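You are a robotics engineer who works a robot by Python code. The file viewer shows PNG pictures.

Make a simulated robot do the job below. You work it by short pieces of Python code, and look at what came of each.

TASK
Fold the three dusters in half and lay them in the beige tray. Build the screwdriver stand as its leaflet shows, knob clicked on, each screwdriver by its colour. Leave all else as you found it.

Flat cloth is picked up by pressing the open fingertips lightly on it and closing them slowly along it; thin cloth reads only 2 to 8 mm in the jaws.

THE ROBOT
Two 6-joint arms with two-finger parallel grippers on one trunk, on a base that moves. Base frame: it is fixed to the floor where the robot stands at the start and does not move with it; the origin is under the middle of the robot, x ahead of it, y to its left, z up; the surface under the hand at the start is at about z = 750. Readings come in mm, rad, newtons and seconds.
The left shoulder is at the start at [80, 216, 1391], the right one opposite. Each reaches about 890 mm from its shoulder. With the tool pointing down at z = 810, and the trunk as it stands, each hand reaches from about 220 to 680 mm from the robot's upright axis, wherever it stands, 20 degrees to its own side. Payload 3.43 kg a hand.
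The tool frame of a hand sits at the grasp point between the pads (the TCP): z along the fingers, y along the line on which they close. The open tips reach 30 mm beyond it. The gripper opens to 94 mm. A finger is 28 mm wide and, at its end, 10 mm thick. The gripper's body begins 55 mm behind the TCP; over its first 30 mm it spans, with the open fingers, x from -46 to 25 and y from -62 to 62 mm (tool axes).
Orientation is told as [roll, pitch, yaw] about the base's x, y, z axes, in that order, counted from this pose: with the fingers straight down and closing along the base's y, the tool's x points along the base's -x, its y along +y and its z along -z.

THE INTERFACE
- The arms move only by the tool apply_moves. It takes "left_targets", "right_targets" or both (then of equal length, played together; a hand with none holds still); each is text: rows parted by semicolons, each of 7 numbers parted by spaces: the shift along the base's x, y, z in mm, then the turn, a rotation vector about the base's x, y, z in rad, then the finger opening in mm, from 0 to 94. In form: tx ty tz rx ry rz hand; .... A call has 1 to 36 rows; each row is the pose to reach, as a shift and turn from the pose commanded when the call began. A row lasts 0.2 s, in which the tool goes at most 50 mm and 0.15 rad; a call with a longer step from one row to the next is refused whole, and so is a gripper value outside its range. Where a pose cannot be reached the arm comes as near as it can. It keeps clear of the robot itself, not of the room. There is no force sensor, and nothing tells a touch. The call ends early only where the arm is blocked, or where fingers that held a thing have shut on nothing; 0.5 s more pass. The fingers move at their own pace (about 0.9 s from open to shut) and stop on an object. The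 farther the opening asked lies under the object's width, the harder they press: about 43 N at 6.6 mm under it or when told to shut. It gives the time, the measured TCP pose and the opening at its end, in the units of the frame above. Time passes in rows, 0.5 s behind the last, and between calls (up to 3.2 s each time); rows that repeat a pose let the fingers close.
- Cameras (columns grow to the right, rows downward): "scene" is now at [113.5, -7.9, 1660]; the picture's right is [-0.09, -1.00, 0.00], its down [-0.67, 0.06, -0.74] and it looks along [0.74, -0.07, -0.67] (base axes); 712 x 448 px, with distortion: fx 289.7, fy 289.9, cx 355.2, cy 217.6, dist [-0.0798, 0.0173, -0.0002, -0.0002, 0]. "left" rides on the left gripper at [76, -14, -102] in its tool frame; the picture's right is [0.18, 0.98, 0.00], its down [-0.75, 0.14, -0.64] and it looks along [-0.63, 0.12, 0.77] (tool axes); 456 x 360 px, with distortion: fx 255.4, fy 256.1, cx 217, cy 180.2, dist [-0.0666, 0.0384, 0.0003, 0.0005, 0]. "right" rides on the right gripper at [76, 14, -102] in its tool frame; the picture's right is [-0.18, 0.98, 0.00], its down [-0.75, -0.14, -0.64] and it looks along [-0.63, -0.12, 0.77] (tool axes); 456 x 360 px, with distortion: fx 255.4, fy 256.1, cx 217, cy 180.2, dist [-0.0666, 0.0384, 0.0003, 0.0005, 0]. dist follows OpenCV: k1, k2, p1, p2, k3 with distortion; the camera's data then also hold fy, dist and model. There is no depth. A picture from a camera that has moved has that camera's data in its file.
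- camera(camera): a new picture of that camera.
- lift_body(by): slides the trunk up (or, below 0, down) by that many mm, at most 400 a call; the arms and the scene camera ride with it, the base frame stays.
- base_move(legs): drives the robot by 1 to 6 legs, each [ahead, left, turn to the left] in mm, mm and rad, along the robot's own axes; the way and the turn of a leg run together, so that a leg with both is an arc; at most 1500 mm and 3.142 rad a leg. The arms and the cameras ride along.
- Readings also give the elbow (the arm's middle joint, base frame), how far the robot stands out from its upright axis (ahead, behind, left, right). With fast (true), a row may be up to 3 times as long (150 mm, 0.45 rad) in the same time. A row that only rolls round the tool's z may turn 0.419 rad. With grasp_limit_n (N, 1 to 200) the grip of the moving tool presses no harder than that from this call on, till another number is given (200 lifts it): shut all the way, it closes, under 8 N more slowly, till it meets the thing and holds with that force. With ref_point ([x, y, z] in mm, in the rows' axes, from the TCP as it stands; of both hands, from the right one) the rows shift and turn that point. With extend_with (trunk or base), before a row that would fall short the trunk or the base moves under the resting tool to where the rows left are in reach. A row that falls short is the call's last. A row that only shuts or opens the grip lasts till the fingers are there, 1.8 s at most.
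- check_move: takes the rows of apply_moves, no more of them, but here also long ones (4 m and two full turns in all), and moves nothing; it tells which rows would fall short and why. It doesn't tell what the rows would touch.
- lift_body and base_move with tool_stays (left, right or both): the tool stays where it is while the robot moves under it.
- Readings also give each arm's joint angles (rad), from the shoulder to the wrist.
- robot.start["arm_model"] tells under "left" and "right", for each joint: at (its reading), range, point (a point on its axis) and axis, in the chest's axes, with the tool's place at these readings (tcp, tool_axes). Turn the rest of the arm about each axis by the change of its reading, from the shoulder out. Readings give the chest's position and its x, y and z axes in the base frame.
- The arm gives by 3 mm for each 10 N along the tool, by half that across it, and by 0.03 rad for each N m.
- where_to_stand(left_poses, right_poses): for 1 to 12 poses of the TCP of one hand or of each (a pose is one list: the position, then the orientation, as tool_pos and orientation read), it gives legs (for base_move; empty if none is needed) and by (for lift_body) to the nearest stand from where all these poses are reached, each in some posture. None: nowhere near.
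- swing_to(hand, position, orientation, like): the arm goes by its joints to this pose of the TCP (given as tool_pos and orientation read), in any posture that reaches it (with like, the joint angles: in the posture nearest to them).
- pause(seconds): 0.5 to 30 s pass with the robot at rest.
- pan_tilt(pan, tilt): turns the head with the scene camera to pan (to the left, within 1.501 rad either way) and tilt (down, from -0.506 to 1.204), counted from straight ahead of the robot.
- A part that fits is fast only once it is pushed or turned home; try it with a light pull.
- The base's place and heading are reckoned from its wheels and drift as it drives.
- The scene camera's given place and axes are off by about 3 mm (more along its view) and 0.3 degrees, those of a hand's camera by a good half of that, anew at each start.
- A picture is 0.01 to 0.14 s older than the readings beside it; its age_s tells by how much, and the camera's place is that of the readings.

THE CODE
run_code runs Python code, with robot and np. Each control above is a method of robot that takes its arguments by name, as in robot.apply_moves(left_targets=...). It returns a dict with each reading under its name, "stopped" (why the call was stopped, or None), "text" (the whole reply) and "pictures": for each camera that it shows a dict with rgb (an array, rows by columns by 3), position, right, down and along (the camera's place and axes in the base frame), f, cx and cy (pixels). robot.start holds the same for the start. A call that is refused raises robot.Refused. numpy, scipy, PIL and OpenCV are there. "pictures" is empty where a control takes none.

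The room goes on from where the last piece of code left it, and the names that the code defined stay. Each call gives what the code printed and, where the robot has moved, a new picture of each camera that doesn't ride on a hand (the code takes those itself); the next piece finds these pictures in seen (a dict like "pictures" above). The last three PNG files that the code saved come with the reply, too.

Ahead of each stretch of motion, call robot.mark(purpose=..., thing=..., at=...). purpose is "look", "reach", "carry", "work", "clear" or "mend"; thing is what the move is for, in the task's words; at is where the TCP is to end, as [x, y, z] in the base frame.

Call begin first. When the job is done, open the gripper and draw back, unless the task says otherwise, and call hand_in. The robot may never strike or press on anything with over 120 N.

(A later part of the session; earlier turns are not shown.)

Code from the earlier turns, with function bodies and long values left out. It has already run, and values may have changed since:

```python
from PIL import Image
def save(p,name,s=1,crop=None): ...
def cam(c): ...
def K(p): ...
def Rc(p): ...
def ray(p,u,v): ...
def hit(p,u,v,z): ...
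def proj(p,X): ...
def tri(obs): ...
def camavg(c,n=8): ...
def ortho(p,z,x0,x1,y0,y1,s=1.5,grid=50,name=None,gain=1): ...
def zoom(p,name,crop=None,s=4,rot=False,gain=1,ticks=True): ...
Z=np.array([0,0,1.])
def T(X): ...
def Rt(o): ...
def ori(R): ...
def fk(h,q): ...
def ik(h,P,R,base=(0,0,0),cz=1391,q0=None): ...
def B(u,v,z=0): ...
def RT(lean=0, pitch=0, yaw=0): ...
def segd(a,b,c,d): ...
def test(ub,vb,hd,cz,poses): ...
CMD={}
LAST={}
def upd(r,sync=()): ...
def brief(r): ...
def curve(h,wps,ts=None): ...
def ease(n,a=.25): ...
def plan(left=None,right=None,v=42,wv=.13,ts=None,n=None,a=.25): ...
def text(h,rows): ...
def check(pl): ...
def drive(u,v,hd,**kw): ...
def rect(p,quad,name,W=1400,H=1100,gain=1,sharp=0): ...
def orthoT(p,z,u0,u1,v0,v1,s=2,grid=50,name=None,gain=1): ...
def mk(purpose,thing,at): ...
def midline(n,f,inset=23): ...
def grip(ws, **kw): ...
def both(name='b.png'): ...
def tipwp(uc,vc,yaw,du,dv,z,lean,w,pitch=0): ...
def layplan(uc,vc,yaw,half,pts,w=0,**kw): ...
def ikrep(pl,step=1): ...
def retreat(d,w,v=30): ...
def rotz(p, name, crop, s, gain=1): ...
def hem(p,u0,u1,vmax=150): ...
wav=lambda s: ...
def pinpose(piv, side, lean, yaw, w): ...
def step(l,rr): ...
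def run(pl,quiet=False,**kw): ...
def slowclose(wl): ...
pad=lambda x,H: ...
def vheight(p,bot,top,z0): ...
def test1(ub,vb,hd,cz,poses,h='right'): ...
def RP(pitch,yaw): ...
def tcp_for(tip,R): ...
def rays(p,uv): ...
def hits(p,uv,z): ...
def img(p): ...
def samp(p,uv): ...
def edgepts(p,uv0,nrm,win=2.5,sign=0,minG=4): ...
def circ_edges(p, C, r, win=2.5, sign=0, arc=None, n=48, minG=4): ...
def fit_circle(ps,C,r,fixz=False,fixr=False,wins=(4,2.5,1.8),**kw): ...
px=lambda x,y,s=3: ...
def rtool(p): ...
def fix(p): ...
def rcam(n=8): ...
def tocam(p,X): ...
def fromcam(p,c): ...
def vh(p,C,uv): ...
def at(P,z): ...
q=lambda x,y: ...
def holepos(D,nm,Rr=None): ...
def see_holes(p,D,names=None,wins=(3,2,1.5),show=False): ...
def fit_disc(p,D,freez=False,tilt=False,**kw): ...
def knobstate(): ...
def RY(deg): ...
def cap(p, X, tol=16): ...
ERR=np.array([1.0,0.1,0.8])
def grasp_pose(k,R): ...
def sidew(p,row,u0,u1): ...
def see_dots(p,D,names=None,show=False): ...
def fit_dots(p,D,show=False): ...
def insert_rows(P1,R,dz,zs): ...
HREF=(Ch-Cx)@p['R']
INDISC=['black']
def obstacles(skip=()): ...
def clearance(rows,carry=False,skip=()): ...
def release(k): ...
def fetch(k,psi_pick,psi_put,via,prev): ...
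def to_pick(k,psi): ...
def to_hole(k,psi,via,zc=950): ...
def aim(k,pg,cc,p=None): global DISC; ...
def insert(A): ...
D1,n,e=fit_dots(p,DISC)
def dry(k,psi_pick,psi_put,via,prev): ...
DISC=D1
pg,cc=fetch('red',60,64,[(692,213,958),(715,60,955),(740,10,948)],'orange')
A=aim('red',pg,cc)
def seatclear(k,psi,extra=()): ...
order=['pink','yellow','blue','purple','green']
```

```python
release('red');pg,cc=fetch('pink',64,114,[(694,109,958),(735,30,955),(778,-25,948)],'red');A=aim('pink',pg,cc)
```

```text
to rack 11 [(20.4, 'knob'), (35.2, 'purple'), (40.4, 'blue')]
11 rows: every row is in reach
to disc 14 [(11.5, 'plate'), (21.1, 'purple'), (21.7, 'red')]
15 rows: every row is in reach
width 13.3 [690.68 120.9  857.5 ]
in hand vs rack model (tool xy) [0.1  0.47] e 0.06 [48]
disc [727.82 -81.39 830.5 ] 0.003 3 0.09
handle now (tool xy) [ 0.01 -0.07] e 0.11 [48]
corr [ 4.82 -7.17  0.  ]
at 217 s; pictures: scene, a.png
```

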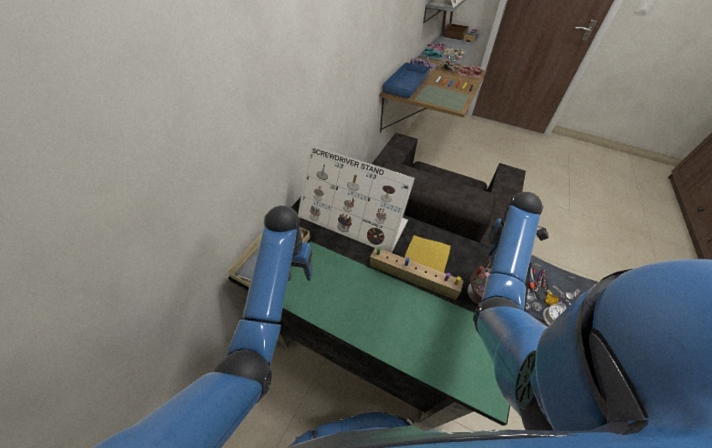

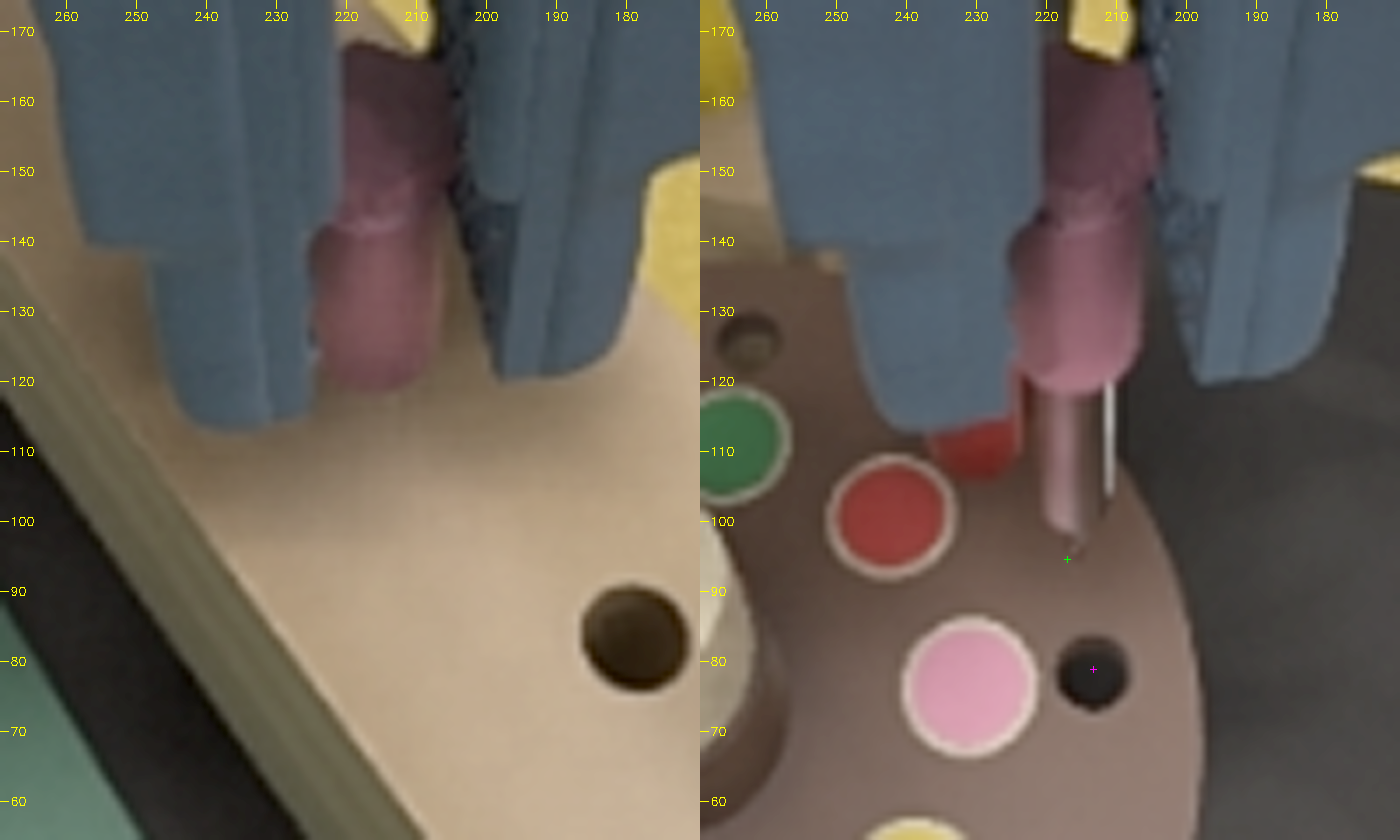

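```python
p=rcam(4)
D1,n,e=fit_dots(p,DISC);print(T(D1[:3]),D1[3],n,e)
D2,n,e=fit_dots(p,D1);print(T(D2[:3]),D2[3],n,e)
rotz(p,'c.png',(130,0,380,200),4,1.4)
print(T(np.array(LAST['right_tool_pos'])),LAST['right_joints'] if 'right_joints' in LAST else LAST.keys())
```

```text
[727.72 -81.44 830.5 ] -0.002319917715885083 10 0.1973172613807037
[727.72 -81.44 830.5 ] -0.002325867128741646 10 0.19737901429613203
[768.82 -57.15 941.  ] dict_keys(['stopped', 'text', 'clock', 'left_tool_pos', 'left_orientation', 'left_gripper_width', 'left_joint angles', 'left_elbow', 'right_tool_pos', 'right_orientation', 'right_gripper_width', 'right_joint angles', 'right_elbow', 'trunk travel left (down, up)', 'robot x, y, heading', 'stands out', 'chest position', 'chest axes', 'head pan, tilt', "left joints allow a turn about the tool's z of", "right joints allow a turn about the tool's z of", 'left hand out of reach, approached as far as the arm can', 'cut short'])
at 217 s; pictures: c.png
```

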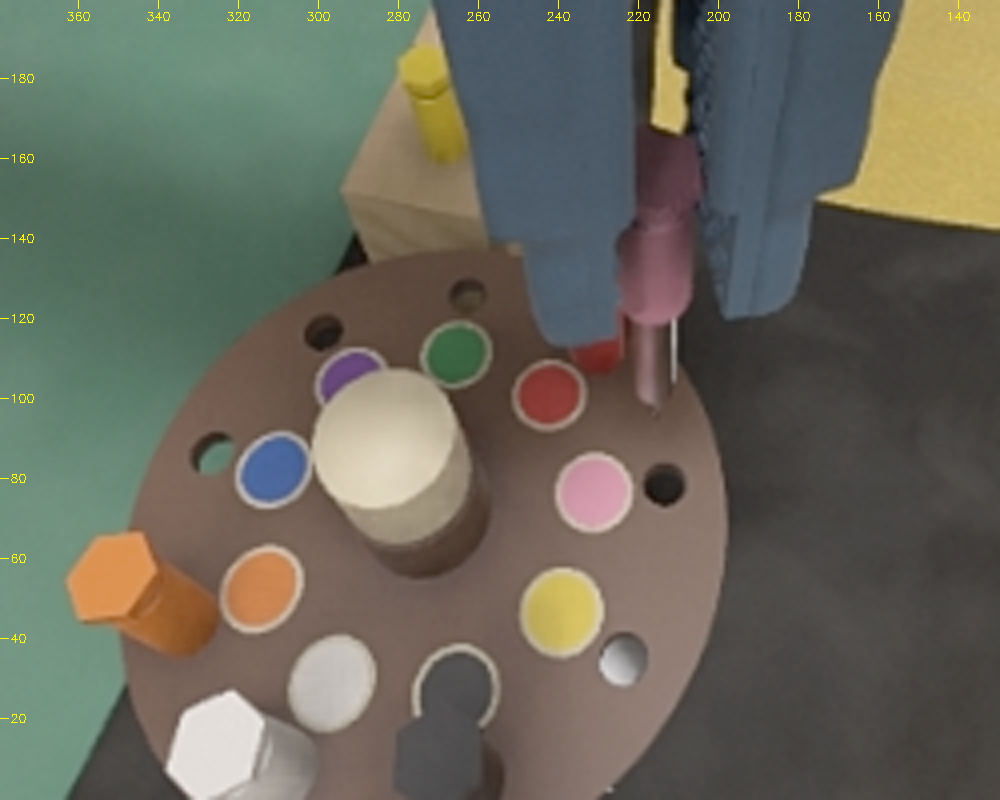

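```python
DISC=D2
A=aim('pink',pg,cc,p)
print(seatclear('pink',114))
Cc=fromcam(p,A['cc']);tip=Cc-Z*86.8
u,v=proj(p,tip)[0];print(u,v)
# lateral tip offset seen in the picture
g=p['f32'].mean(2)
for row in (104,108,112,116): print(row,np.round(g[row,207:224]).astype(int), proj(p,np.array([Cc-Z*h for h in (50,70,80)]))[:, :].round(1).tolist() if row==104 else '')
```

```text
disc [727.72 -81.44 830.5 ] -0.002 10 0.20
handle now (tool xy) [ 0.03 -0.07] e 0.10 [48]
corr [ 4.8  -7.44  0.  ]
(7.2, 'knob')
216.97024178280054 94.56651359047794
104 [34 51 50 50 73 36 41 45 53 73 90 90 81 66 43 38 38] [[216.9, 114.9], [216.9, 103.1], [217.0, 97.9]]
108 [ 21  20  28  53 115  40  36  41  48  66  85  87  73  57  42  35  33] 
112 [ 21  20  16  33 124  39  30  37  46  68  90  90  74  55  43  35  34] 
116 [ 21  21  16  39 144  42  30  41  47  63  78  80  69  54  43  28  27]
at 217 s; pictures: a.png
```

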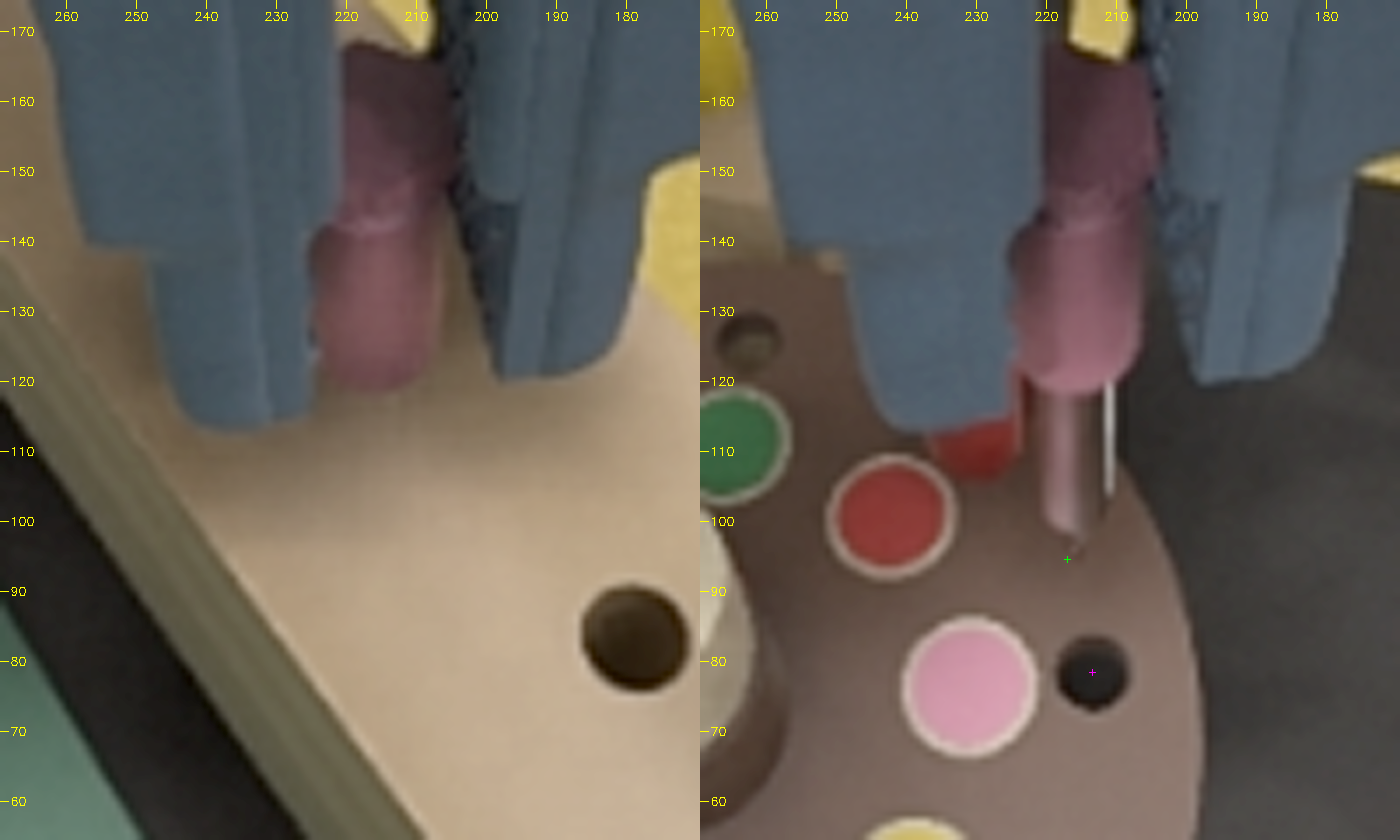

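```python
def insert(A,zs=(925,914,905,899,893,883,873,867,864.6)):
    k=A['k'];e0=LAST['right_tool_pos'][2]-CMD['right'][0][2]
    mk("carry",k+" screwdriver",at(A['P1'],865+A['dz']))
    r=run(insert_rows(A['P1'],A['R'],A['dz'],zs),quiet=True)
    p=rcam(4);ez=r['right_tool_pos'][2]-CMD['right'][0][2]-e0;c=fromcam(p,A['cc'])
    Ch,rh,e,n=fit_circle([p],c-Z*34.4,5.5,fixz=True,fixr=True,arc=(-55,55),wins=(2.5,1.5),minG=1.5)
    print(k,'seated: cap',T(c),'z give %.1f'%ez,'handle shift',((Ch+Z*34.4-p['R']@HREF-c)@p['R'])[:2],'e %.2f'%e,n)
    rotz(p,'b.png',(130,50,310,200),5,1.4)
    assert ez<2.0
    INDISC.append(k);return p
A['P1']=A['P1']+0.6*p['right']*[1,1,0]
p=insert(A,(928,922,914,905,899,893,883,873,867,864.6))
D1,n,e=fit_dots(p,DISC);print(T(D1[:3]),D1[3],n,e)
```

```text
pink seated: cap [772.44 -65.31 864.92] z give 0.0 handle shift [ 0.28 -0.04] e 0.12 [47]
[726.94 -81.2  830.5 ] -0.0076883930796993695 6 0.29433532529412787
at 223 s; pictures: scene, b.png
```

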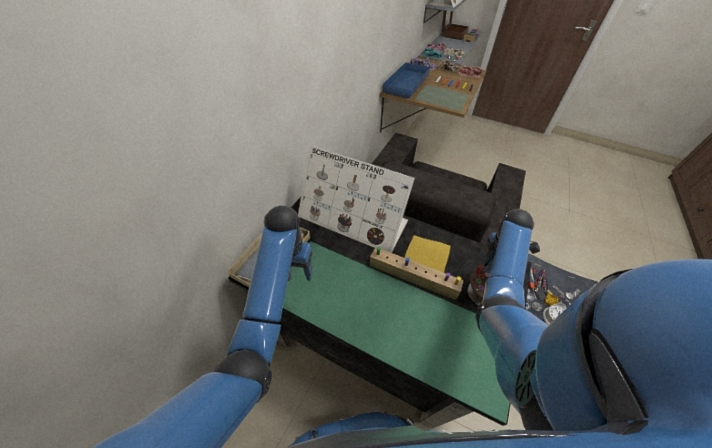

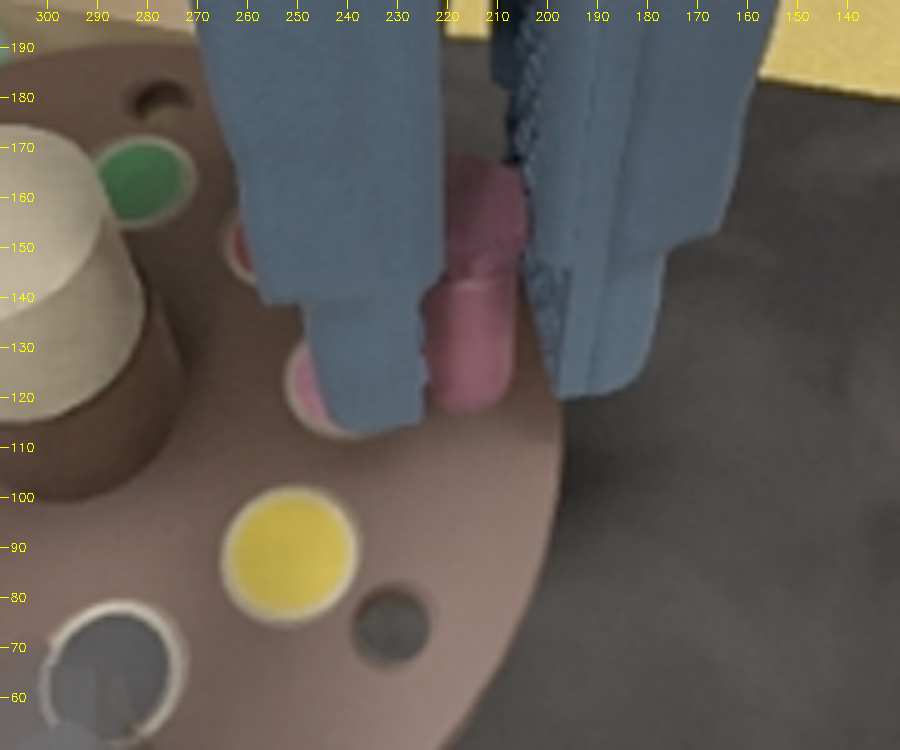

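```python
DISC[3]=-0.005
print(T(holepos(DISC,'yellow')),[(psi,seatclear('yellow',psi)) for psi in (55,60,65,70,75)])
dry('yellow',66,66,[(700,10,958),(770,-15,952),(800,-60,946)],'pink')
dry('yellow',66,66,[(705,8,958),(785,-25,950),(798,-72,945)],'pink')
dry('yellow',66,66,[(700,5,964),(745,-55,978),(768,-90,968)],'pink')
```

```text
[772.75 -98.09 830.5 ] [(55, (5.0, 'pink')), (60, (6.5, 'pink')), (65, (7.1, 'knob')), (70, (7.3, 'knob')), (75, (7.1, 'knob'))]
15 rows: every row is in reach
11 rows: every row is in reach
yellow 15 [(6.8, 'knob'), (9.4, 'red'), (9.6, 'purple')] True | 10 [(9.6, 'purple'), (10.3, 'pink'), (11.5, 'plate')] True
15 rows: every row is in reach
12 rows: every row is in reach
yellow 15 [(6.8, 'knob'), (9.4, 'red'), (9.6, 'purple')] True | 11 [(9.6, 'purple'), (9.9, 'pink'), (11.5, 'plate')] True
15 rows: every row is in reach
11 rows: every row is in reach
yellow 15 [(6.8, 'knob'), (9.4, 'red'), (9.6, 'purple')] True | 10 [(9.6, 'purple'), (9.7, 'pink'), (11.5, 'plate')] True
at 224 s; pictures: scene
```

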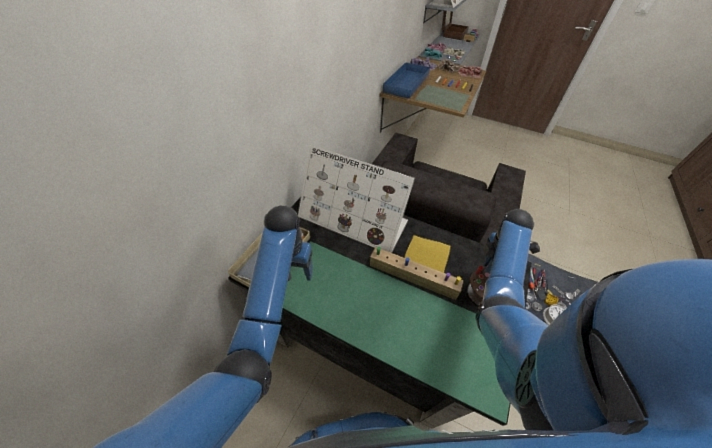

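```python
release('pink');q=rcam(2);D1,n,e=fit_dots(q,DISC);print('after release',T(D1[:3]),D1[3],n,e)
pg,cc=fetch('yellow',66,66,[(705,8,958),(785,-25,950),(801,-78,945)],'pink')
p=rcam(4);DISC=fit_dots(p,DISC)[0];A=aim('yellow',pg,cc,p)
```

```text
after release [726.62 -81.47 830.5 ] 0.017320458433756653 6 0.05407359380433263
to rack 15 [(6.8, 'knob'), (9.4, 'red'), (9.6, 'purple')]
15 rows: every row is in reach
to disc 11 [(9.6, 'purple'), (11.5, 'plate'), (12.1, 'pink')]
12 rows: every row is in reach
width 12.9 [692.32  16.18 857.4 ]
in hand vs rack model (tool xy) [1.08 0.07] e 0.10 [48]
disc [727.11 -80.47 830.5 ] 0.131 8 0.08
handle now (tool xy) [ 0.02 -0.14] e 0.10 [48]
corr [3.47 8.14 0.  ]
at 236 s; pictures: scene, a.png
```

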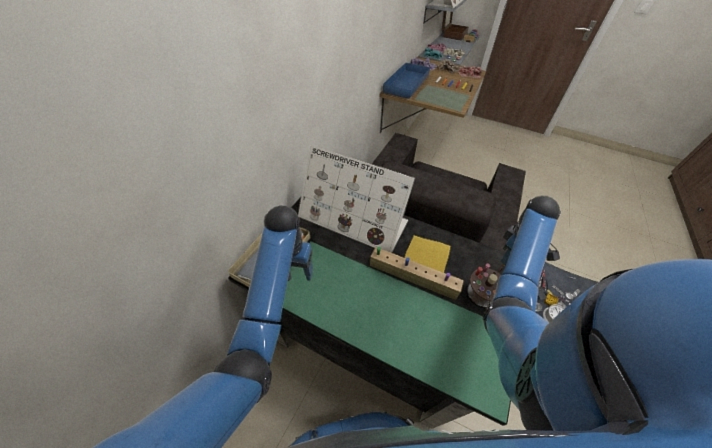

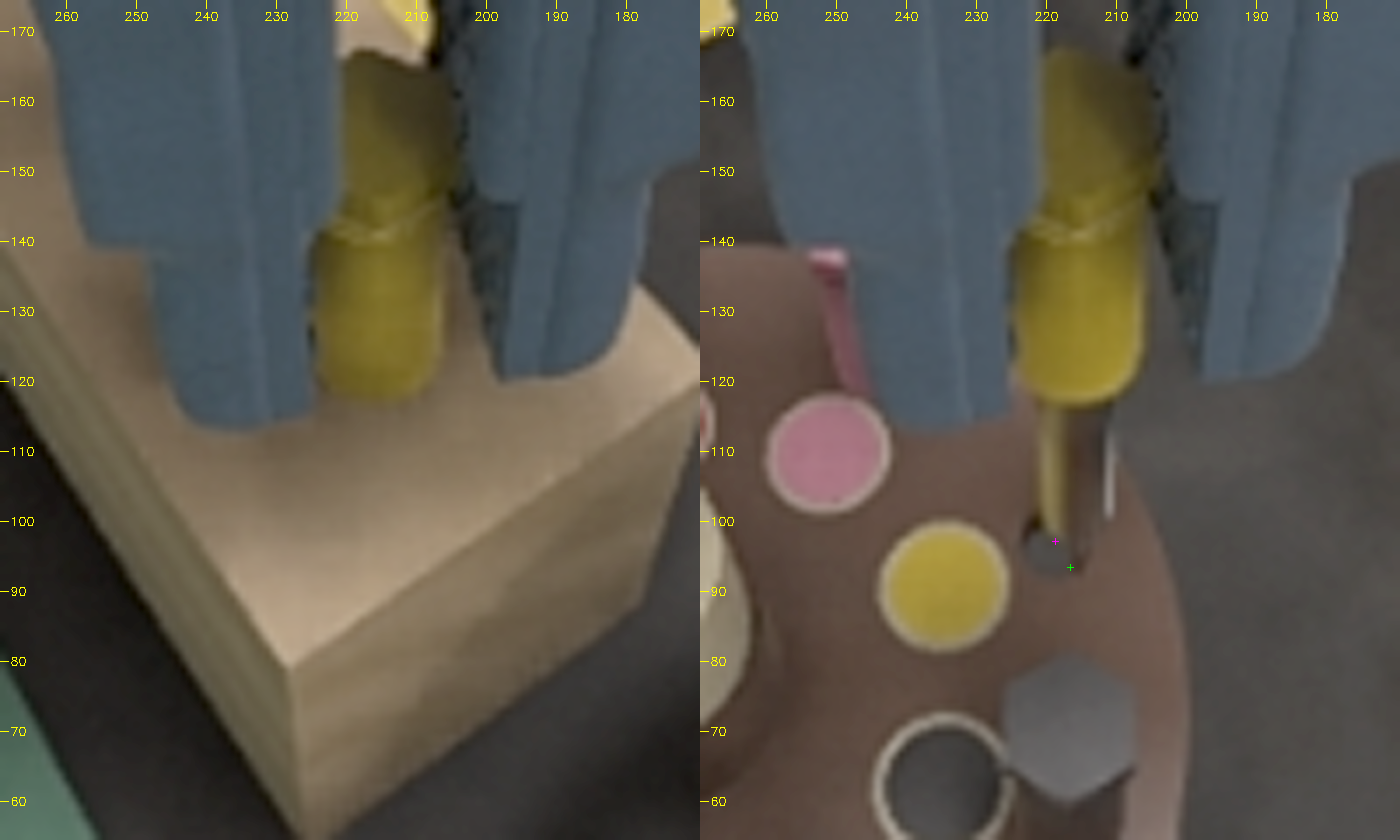

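```python
Dold=DISC.copy();p=rcam(4);A=aim('yellow',pg,cc,p);print('turn since',DISC[3]-Dold[3],seatclear('yellow',66))
assert abs(DISC[3]-Dold[3])<0.006
A['P1']=A['P1']+0.4*p['right']*[1,1,0]
p=insert(A,(928,922,914,905,899,893,883,873,867,864.6))
D1,n,e=fit_dots(p,DISC);print(T(D1[:3]),D1[3],n,e)
```

```text
disc [727.11 -80.47 830.5 ] 0.132 8 0.07
handle now (tool xy) [ 0.02 -0.15] e 0.10 [48]
corr [3.47 8.15 0.  ]
turn since 4.891262020556564e-05 (6.0, 'pink')
yellow seated: cap [774.62 -91.06 864.07] z give -0.1 handle shift [-0.11  0.07] e 0.03 [48]
[726.6  -80.25 830.5 ] 0.14030774898882986 6 0.6578609262400619
at 242 s; pictures: scene, a.png, b.png
```

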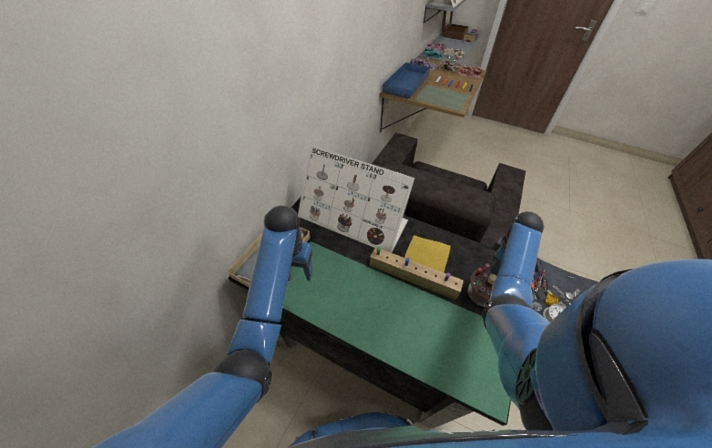

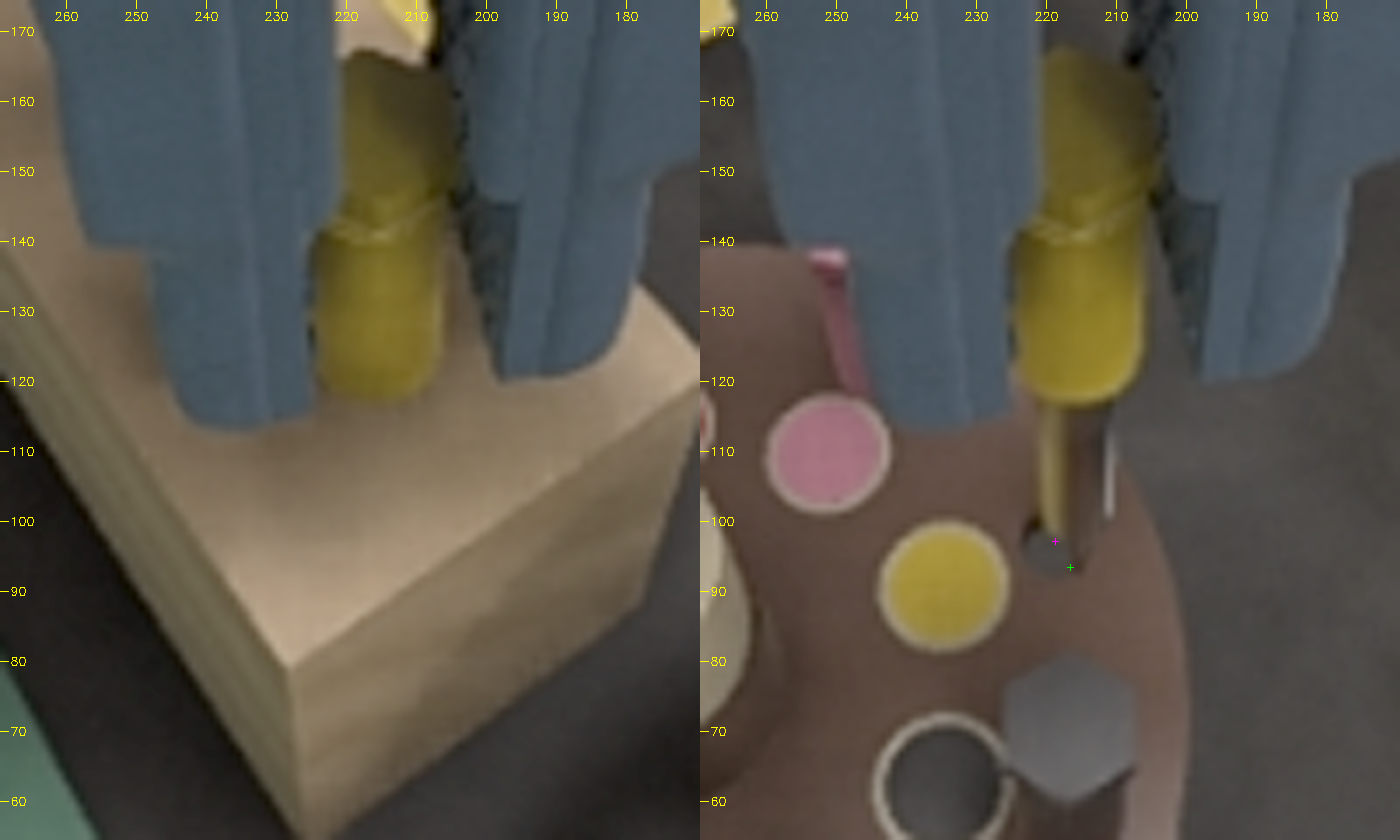

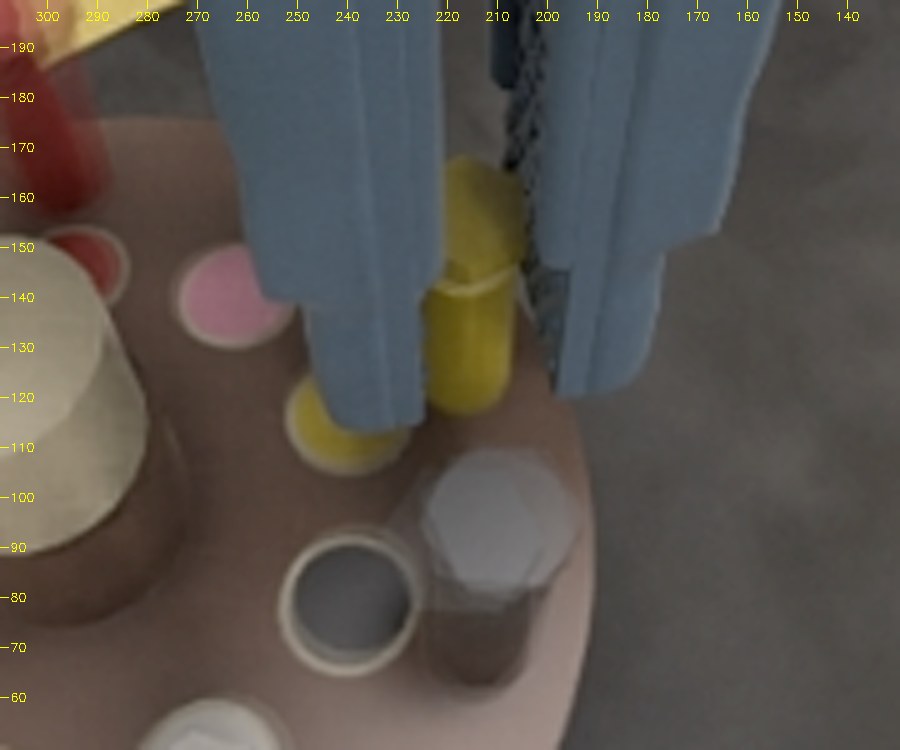

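```python
qs=[rcam(1) for _ in range(4)]
for q in qs:
    D1,n,e=fit_dots(q,DISC);print(T(D1[:3]),round(D1[3],4),n,round(e,2),q['tcp'])
ims=[rotz(q,None,(150,0,400,220),3,1.4) for q in (qs[0],qs[3])]
Image.fromarray(np.hstack(ims)).save('c.png')
print([np.abs(qs[0]['f32']-q['f32']).max() for q in qs])
```

```text
[726.78 -80.21 830.5 ] 0.1711 6 0.49 [ 724.5 -293.2  874.4]
[726.78 -80.22 830.5 ] 0.1712 6 0.49 [ 724.5 -293.2  874.4]
[726.78 -80.22 830.5 ] 0.1711 6 0.49 [ 724.5 -293.2  874.4]
[726.77 -80.22 830.5 ] 0.1711 6 0.48 [ 724.5 -293.2  874.4]
[np.float32(0.0), np.float32(10.0), np.float32(32.0), np.float32(22.0)]
at 246 s; pictures: c.png
```

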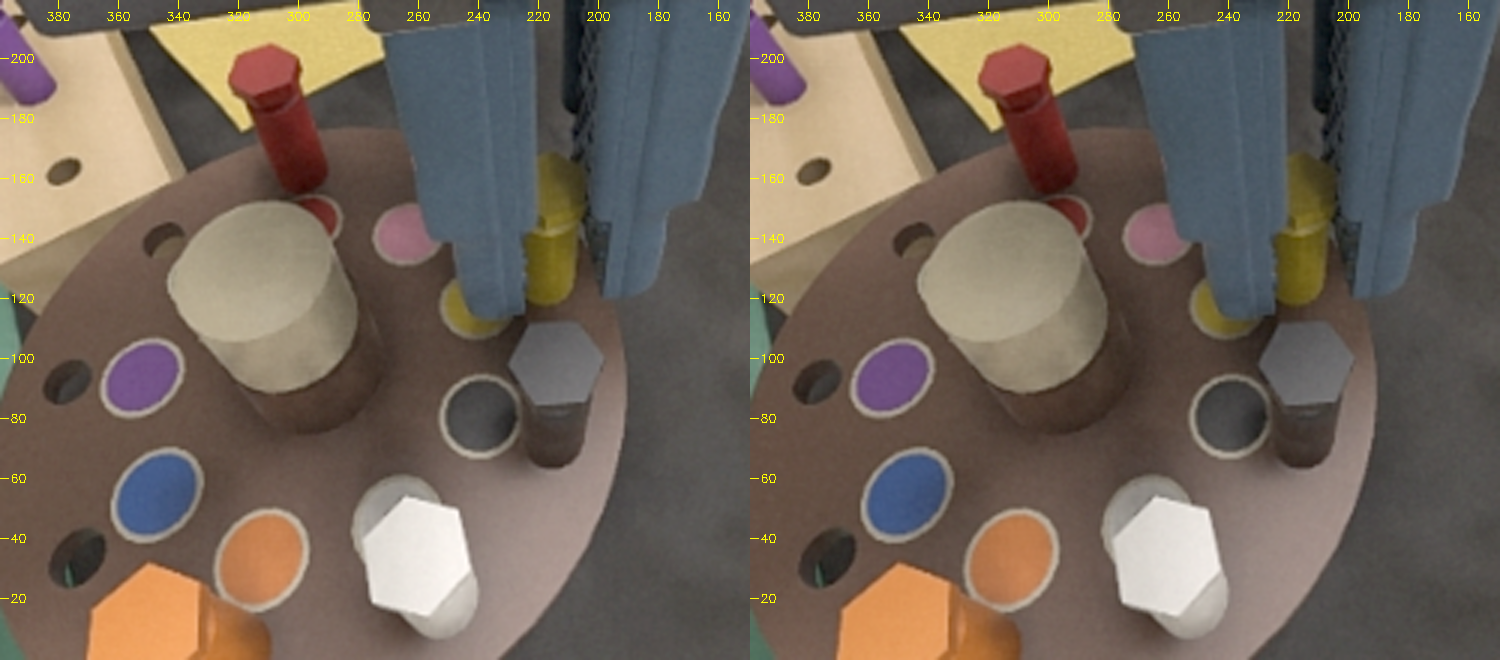

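```python
DISC=D1
print(T(holepos(DISC,'blue')),[(psi,seatclear('blue',psi)) for psi in (85,90,95,100,105,110)])
dry('blue',66,98,[(690,178,958),(688,60,958),(678,-35,950)],'yellow')
dry('blue',66,98,[(690,178,958),(684,40,958)],'yellow')
```

```text
[679.48 -88.39 830.5 ] [(85, (4.1, 'knob')), (90, (5.0, 'knob')), (95, (5.5, 'knob')), (100, (5.7, 'knob')), (105, (5.5, 'knob')), (110, (4.9, 'knob'))]
15 rows: every row is in reach
15 rows: every row is in reach
blue 15 [(5.9, 'pink'), (7.4, 'knob'), (10.6, 'black')] True | 14 [(11.5, 'plate'), (11.5, 'purple'), (21.7, 'orange')] True
15 rows: every row is in reach
16 rows: every row is in reach
blue 15 [(5.9, 'pink'), (7.4, 'knob'), (10.6, 'black')] True | 15 [(11.5, 'plate'), (12.1, 'purple'), (21.7, 'orange')] True
at 246 s; pictures: scene
```

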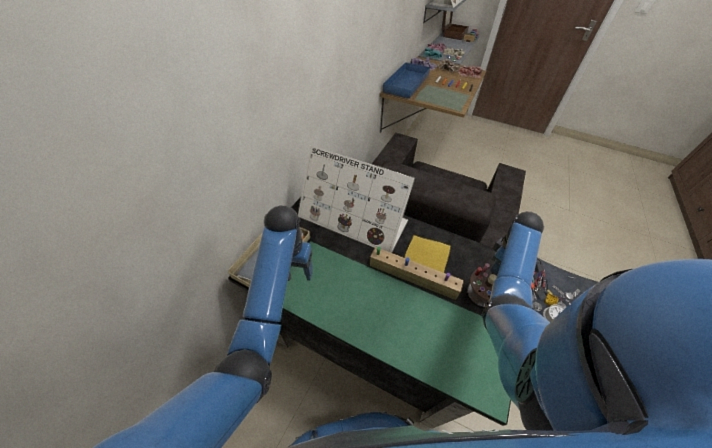

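```python
release('yellow');q=rcam(1);D1,n,e=fit_dots(q,DISC);print('after release',T(D1[:3]),D1[3],n,e)
pg,cc=fetch('blue',66,98,[(690,178,958),(688,60,958),(678,-35,950)],'yellow')
p=rcam(4);DISC=fit_dots(p,DISC)[0];A=aim('blue',pg,cc,p);rotz(p,'c.png',(60,0,330,200),4,1.4)
```

```text
after release [726.62 -80.14 830.5 ] 0.17132413073574035 6 0.5831550483546835
to rack 15 [(5.9, 'pink'), (7.4, 'knob'), (10.6, 'black')]
15 rows: every row is in reach
to disc 14 [(11.5, 'plate'), (11.5, 'purple'), (21.7, 'orange')]
15 rows: every row is in reach
width 12.9 [689.77 190.14 857.2 ]
in hand vs rack model (tool xy) [-0.43  0.52] e 0.06 [48]
disc [727.33 -80.91 830.5 ] 0.163 4 0.19
handle now (tool xy) [ 0.07 -0.  ] e 0.06 [48]
corr [ 1.82 -0.32  0.  ]
at 255 s; pictures: scene, a.png, c.png
```

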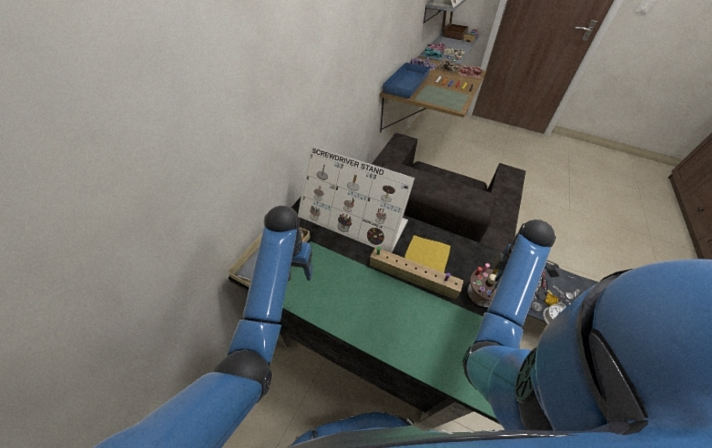

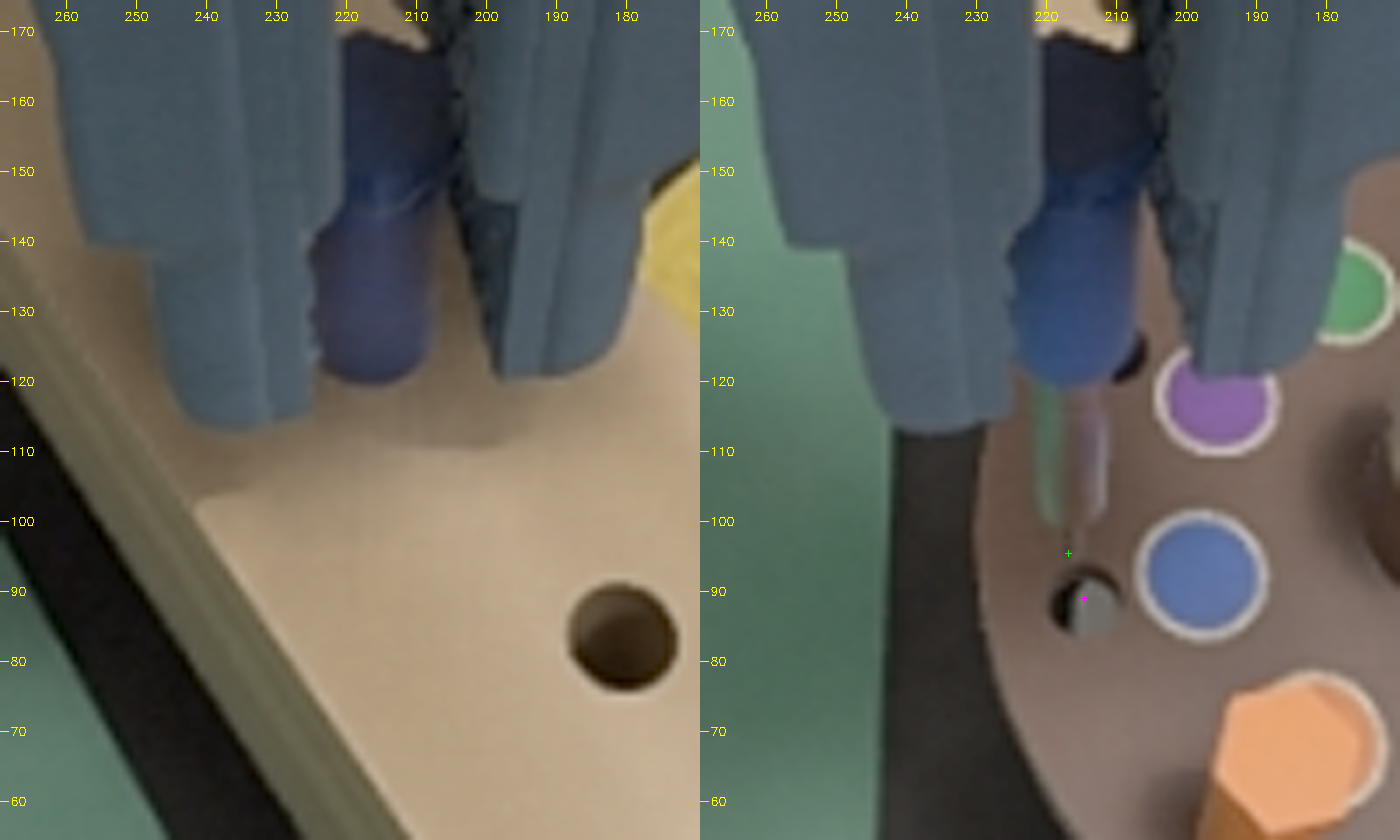

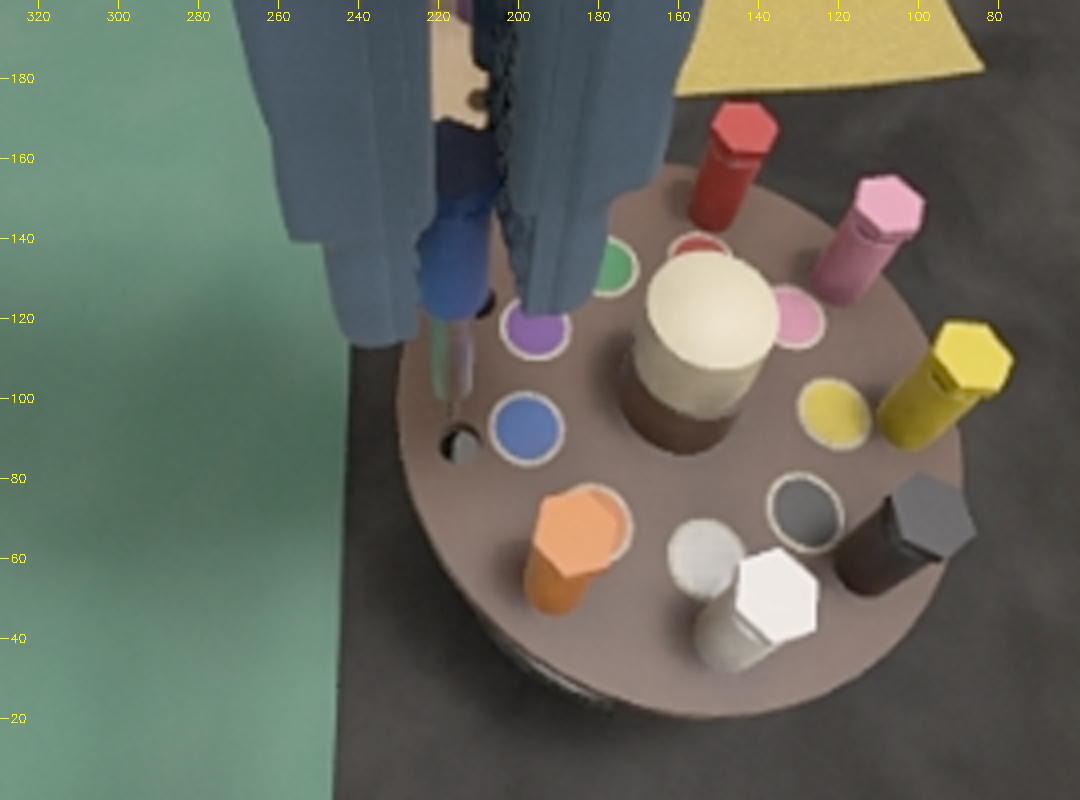

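```python
H0=holepos(DISC,'blue');Hh,rh,e,n=fit_circle([p],H0,4.4,fixz=True,fixr=True,wins=(2,1.5),minG=1.5);print(T(H0),T(Hh),e,n,proj(p,Hh))
d=(Hh-H0)*[1,1,0];assert np.linalg.norm(d)<1.5
A['P1']=A['P1']+0.7*d
p=insert(A,(925,914,905,899,893,883,873,867,864.9))
q=rcam(1);D1,n,e=fit_dots(q,DISC);print(T(D1[:3]),D1[3],n,e)
```

```text
[679.97 -88.69 830.5 ] [680.1  -88.98 830.5 ] 0.14440156353465472 [48] [[214.46  88.68]]
blue seated: cap [680.14 -88.42 865.67] z give 0.7 handle shift [0.55 0.43] e 0.05 [47]
[726.79 -81.21 830.5 ] 0.1651781035600344 2 0.045185190027041244
at 261 s; pictures: scene, b.png
```

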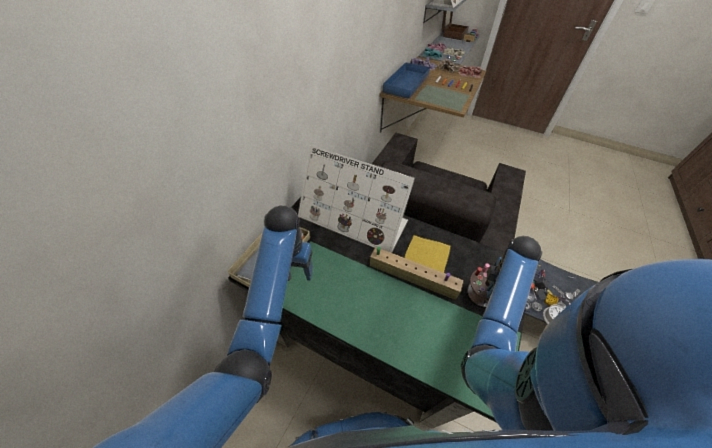

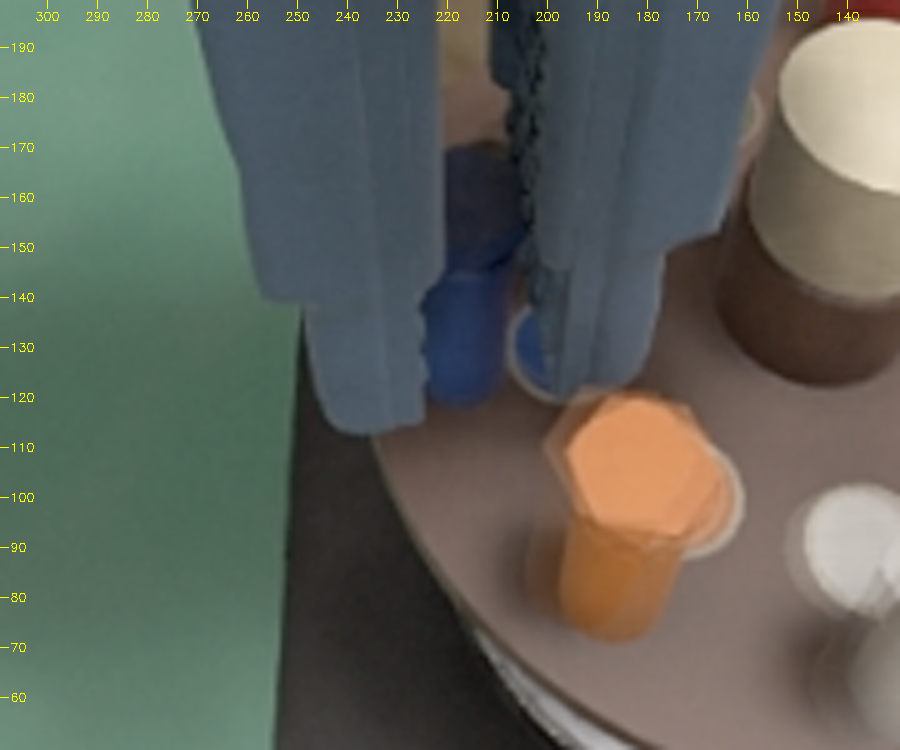

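```python
print(T(holepos(DISC,'purple')),[(psi,seatclear('purple',psi)) for psi in (50,55,60,65,70)])
dry('purple',62,62,[(688,40,958)],'blue')
release('blue')
pg,cc=fetch('purple',62,62,[(688,40,954)],'blue')
p=rcam(4);DISC=fit_dots(p,DISC)[0];A=aim('purple',pg,cc,p);_=rotz(p,'c.png',(60,0,330,200),4,1.4)
```

```text
[686.05 -56.42 830.5 ] [(50, (5.1, 'knob')), (55, (5.6, 'knob')), (60, (5.7, 'knob')), (65, (5.5, 'knob')), (70, (4.9, 'knob'))]
13 rows: every row is in reach
9 rows: every row is in reach
purple 13 [(5.1, 'knob'), (8.1, 'orange'), (26.1, 'white')] True | 8 [(11.5, 'plate'), (21.2, 'blue'), (31.3, 'knob')] True
to rack 13 [(5.1, 'knob'), (8.1, 'orange'), (26.1, 'white')]
13 rows: every row is in reach
to disc 8 [(11.5, 'plate'), (21.2, 'blue'), (31.3, 'knob')]
9 rows: every row is in reach
width 13.3 [692.01  51.25 857.6 ]
in hand vs rack model (tool xy) [-0.01 -0.12] e 0.07 [48]
disc [726.38 -80.62 830.5 ] 0.167 3 0.05
handle now (tool xy) [ 0.13 -0.15] e 0.08 [47]
corr [0.9  0.05 0.  ]
at 269 s; pictures: scene, a.png, c.png
```

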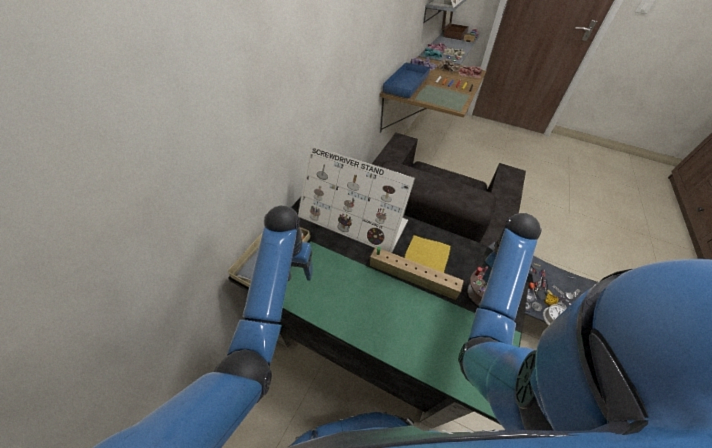

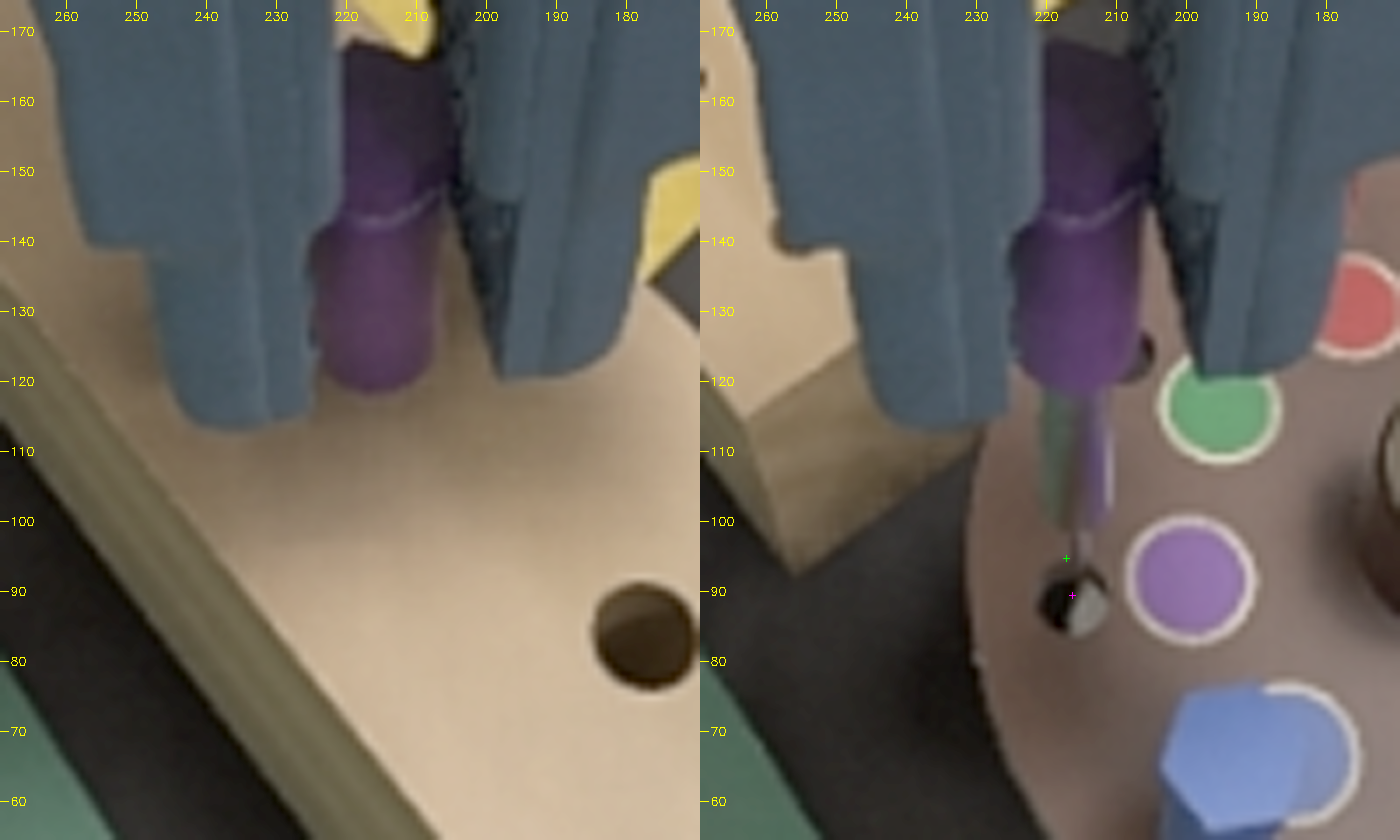

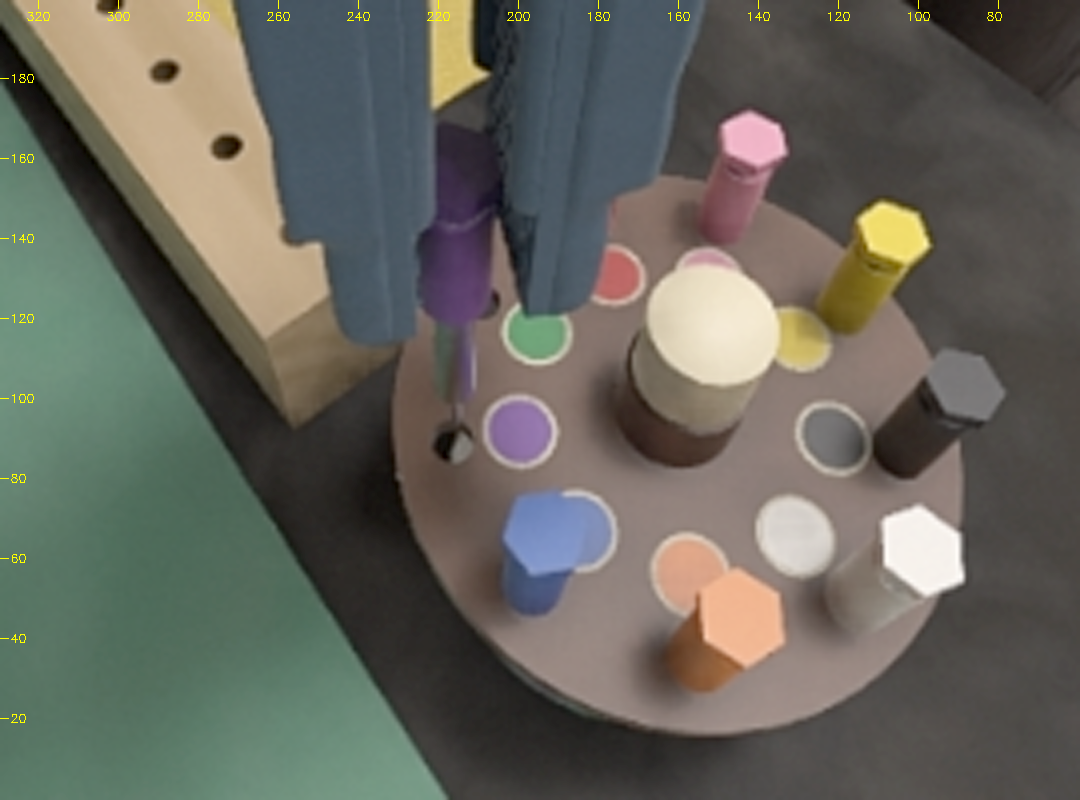

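```python
H0=holepos(DISC,'purple');Hh,rh,e,n=fit_circle([p],H0,4.4,fixz=True,fixr=True,wins=(2,1.5),minG=1.5);print(T(H0),T(Hh),e,n,proj(p,Hh))
d=(Hh-H0)*[1,1,0];assert np.linalg.norm(d)<1.5
A['P1']=A['P1']+0.7*d+0.7*p['right']*[1,1,0]
p=insert(A,(925,914,905,899,893,883,873,868,865.4))
q=rcam(1);D1,n,e=fit_dots(q,DISC);print(T(D1[:3]),D1[3],n,e)
print(T(holepos(DISC,'green')),[(psi,seatclear('green',psi)) for psi in (10,15,20,25,30)])
dry('green',50,20,[(690,282,958),(700,60,950)],'purple')
```

```text
[684.99 -56.31 830.5 ] [684.94 -56.58 830.5 ] 0.10395496328144826 [47] [[216.19  89.09]]
purple seated: cap [685.11 -56.62 864.84] z give -0.4 handle shift [-0.23 -0.82] e 0.17 [47]
[726.79 -80.77 830.5 ] 0.16020857557616028 2 0.04886225587620174
[710.3 -35.4 830.5] [(10, (5.0, 'knob')), (15, (5.5, 'knob')), (20, (5.7, 'knob')), (25, (5.5, 'knob')), (30, (4.9, 'knob'))]
16 rows: every row is in reach
17 rows: every row is in reach
green 16 [(5.1, 'knob'), (9.7, 'blue'), (26.1, 'red')] True | 16 [(11.5, 'plate'), (20.8, 'purple'), (22.3, 'red')] True
at 271 s; pictures: scene, b.png
```

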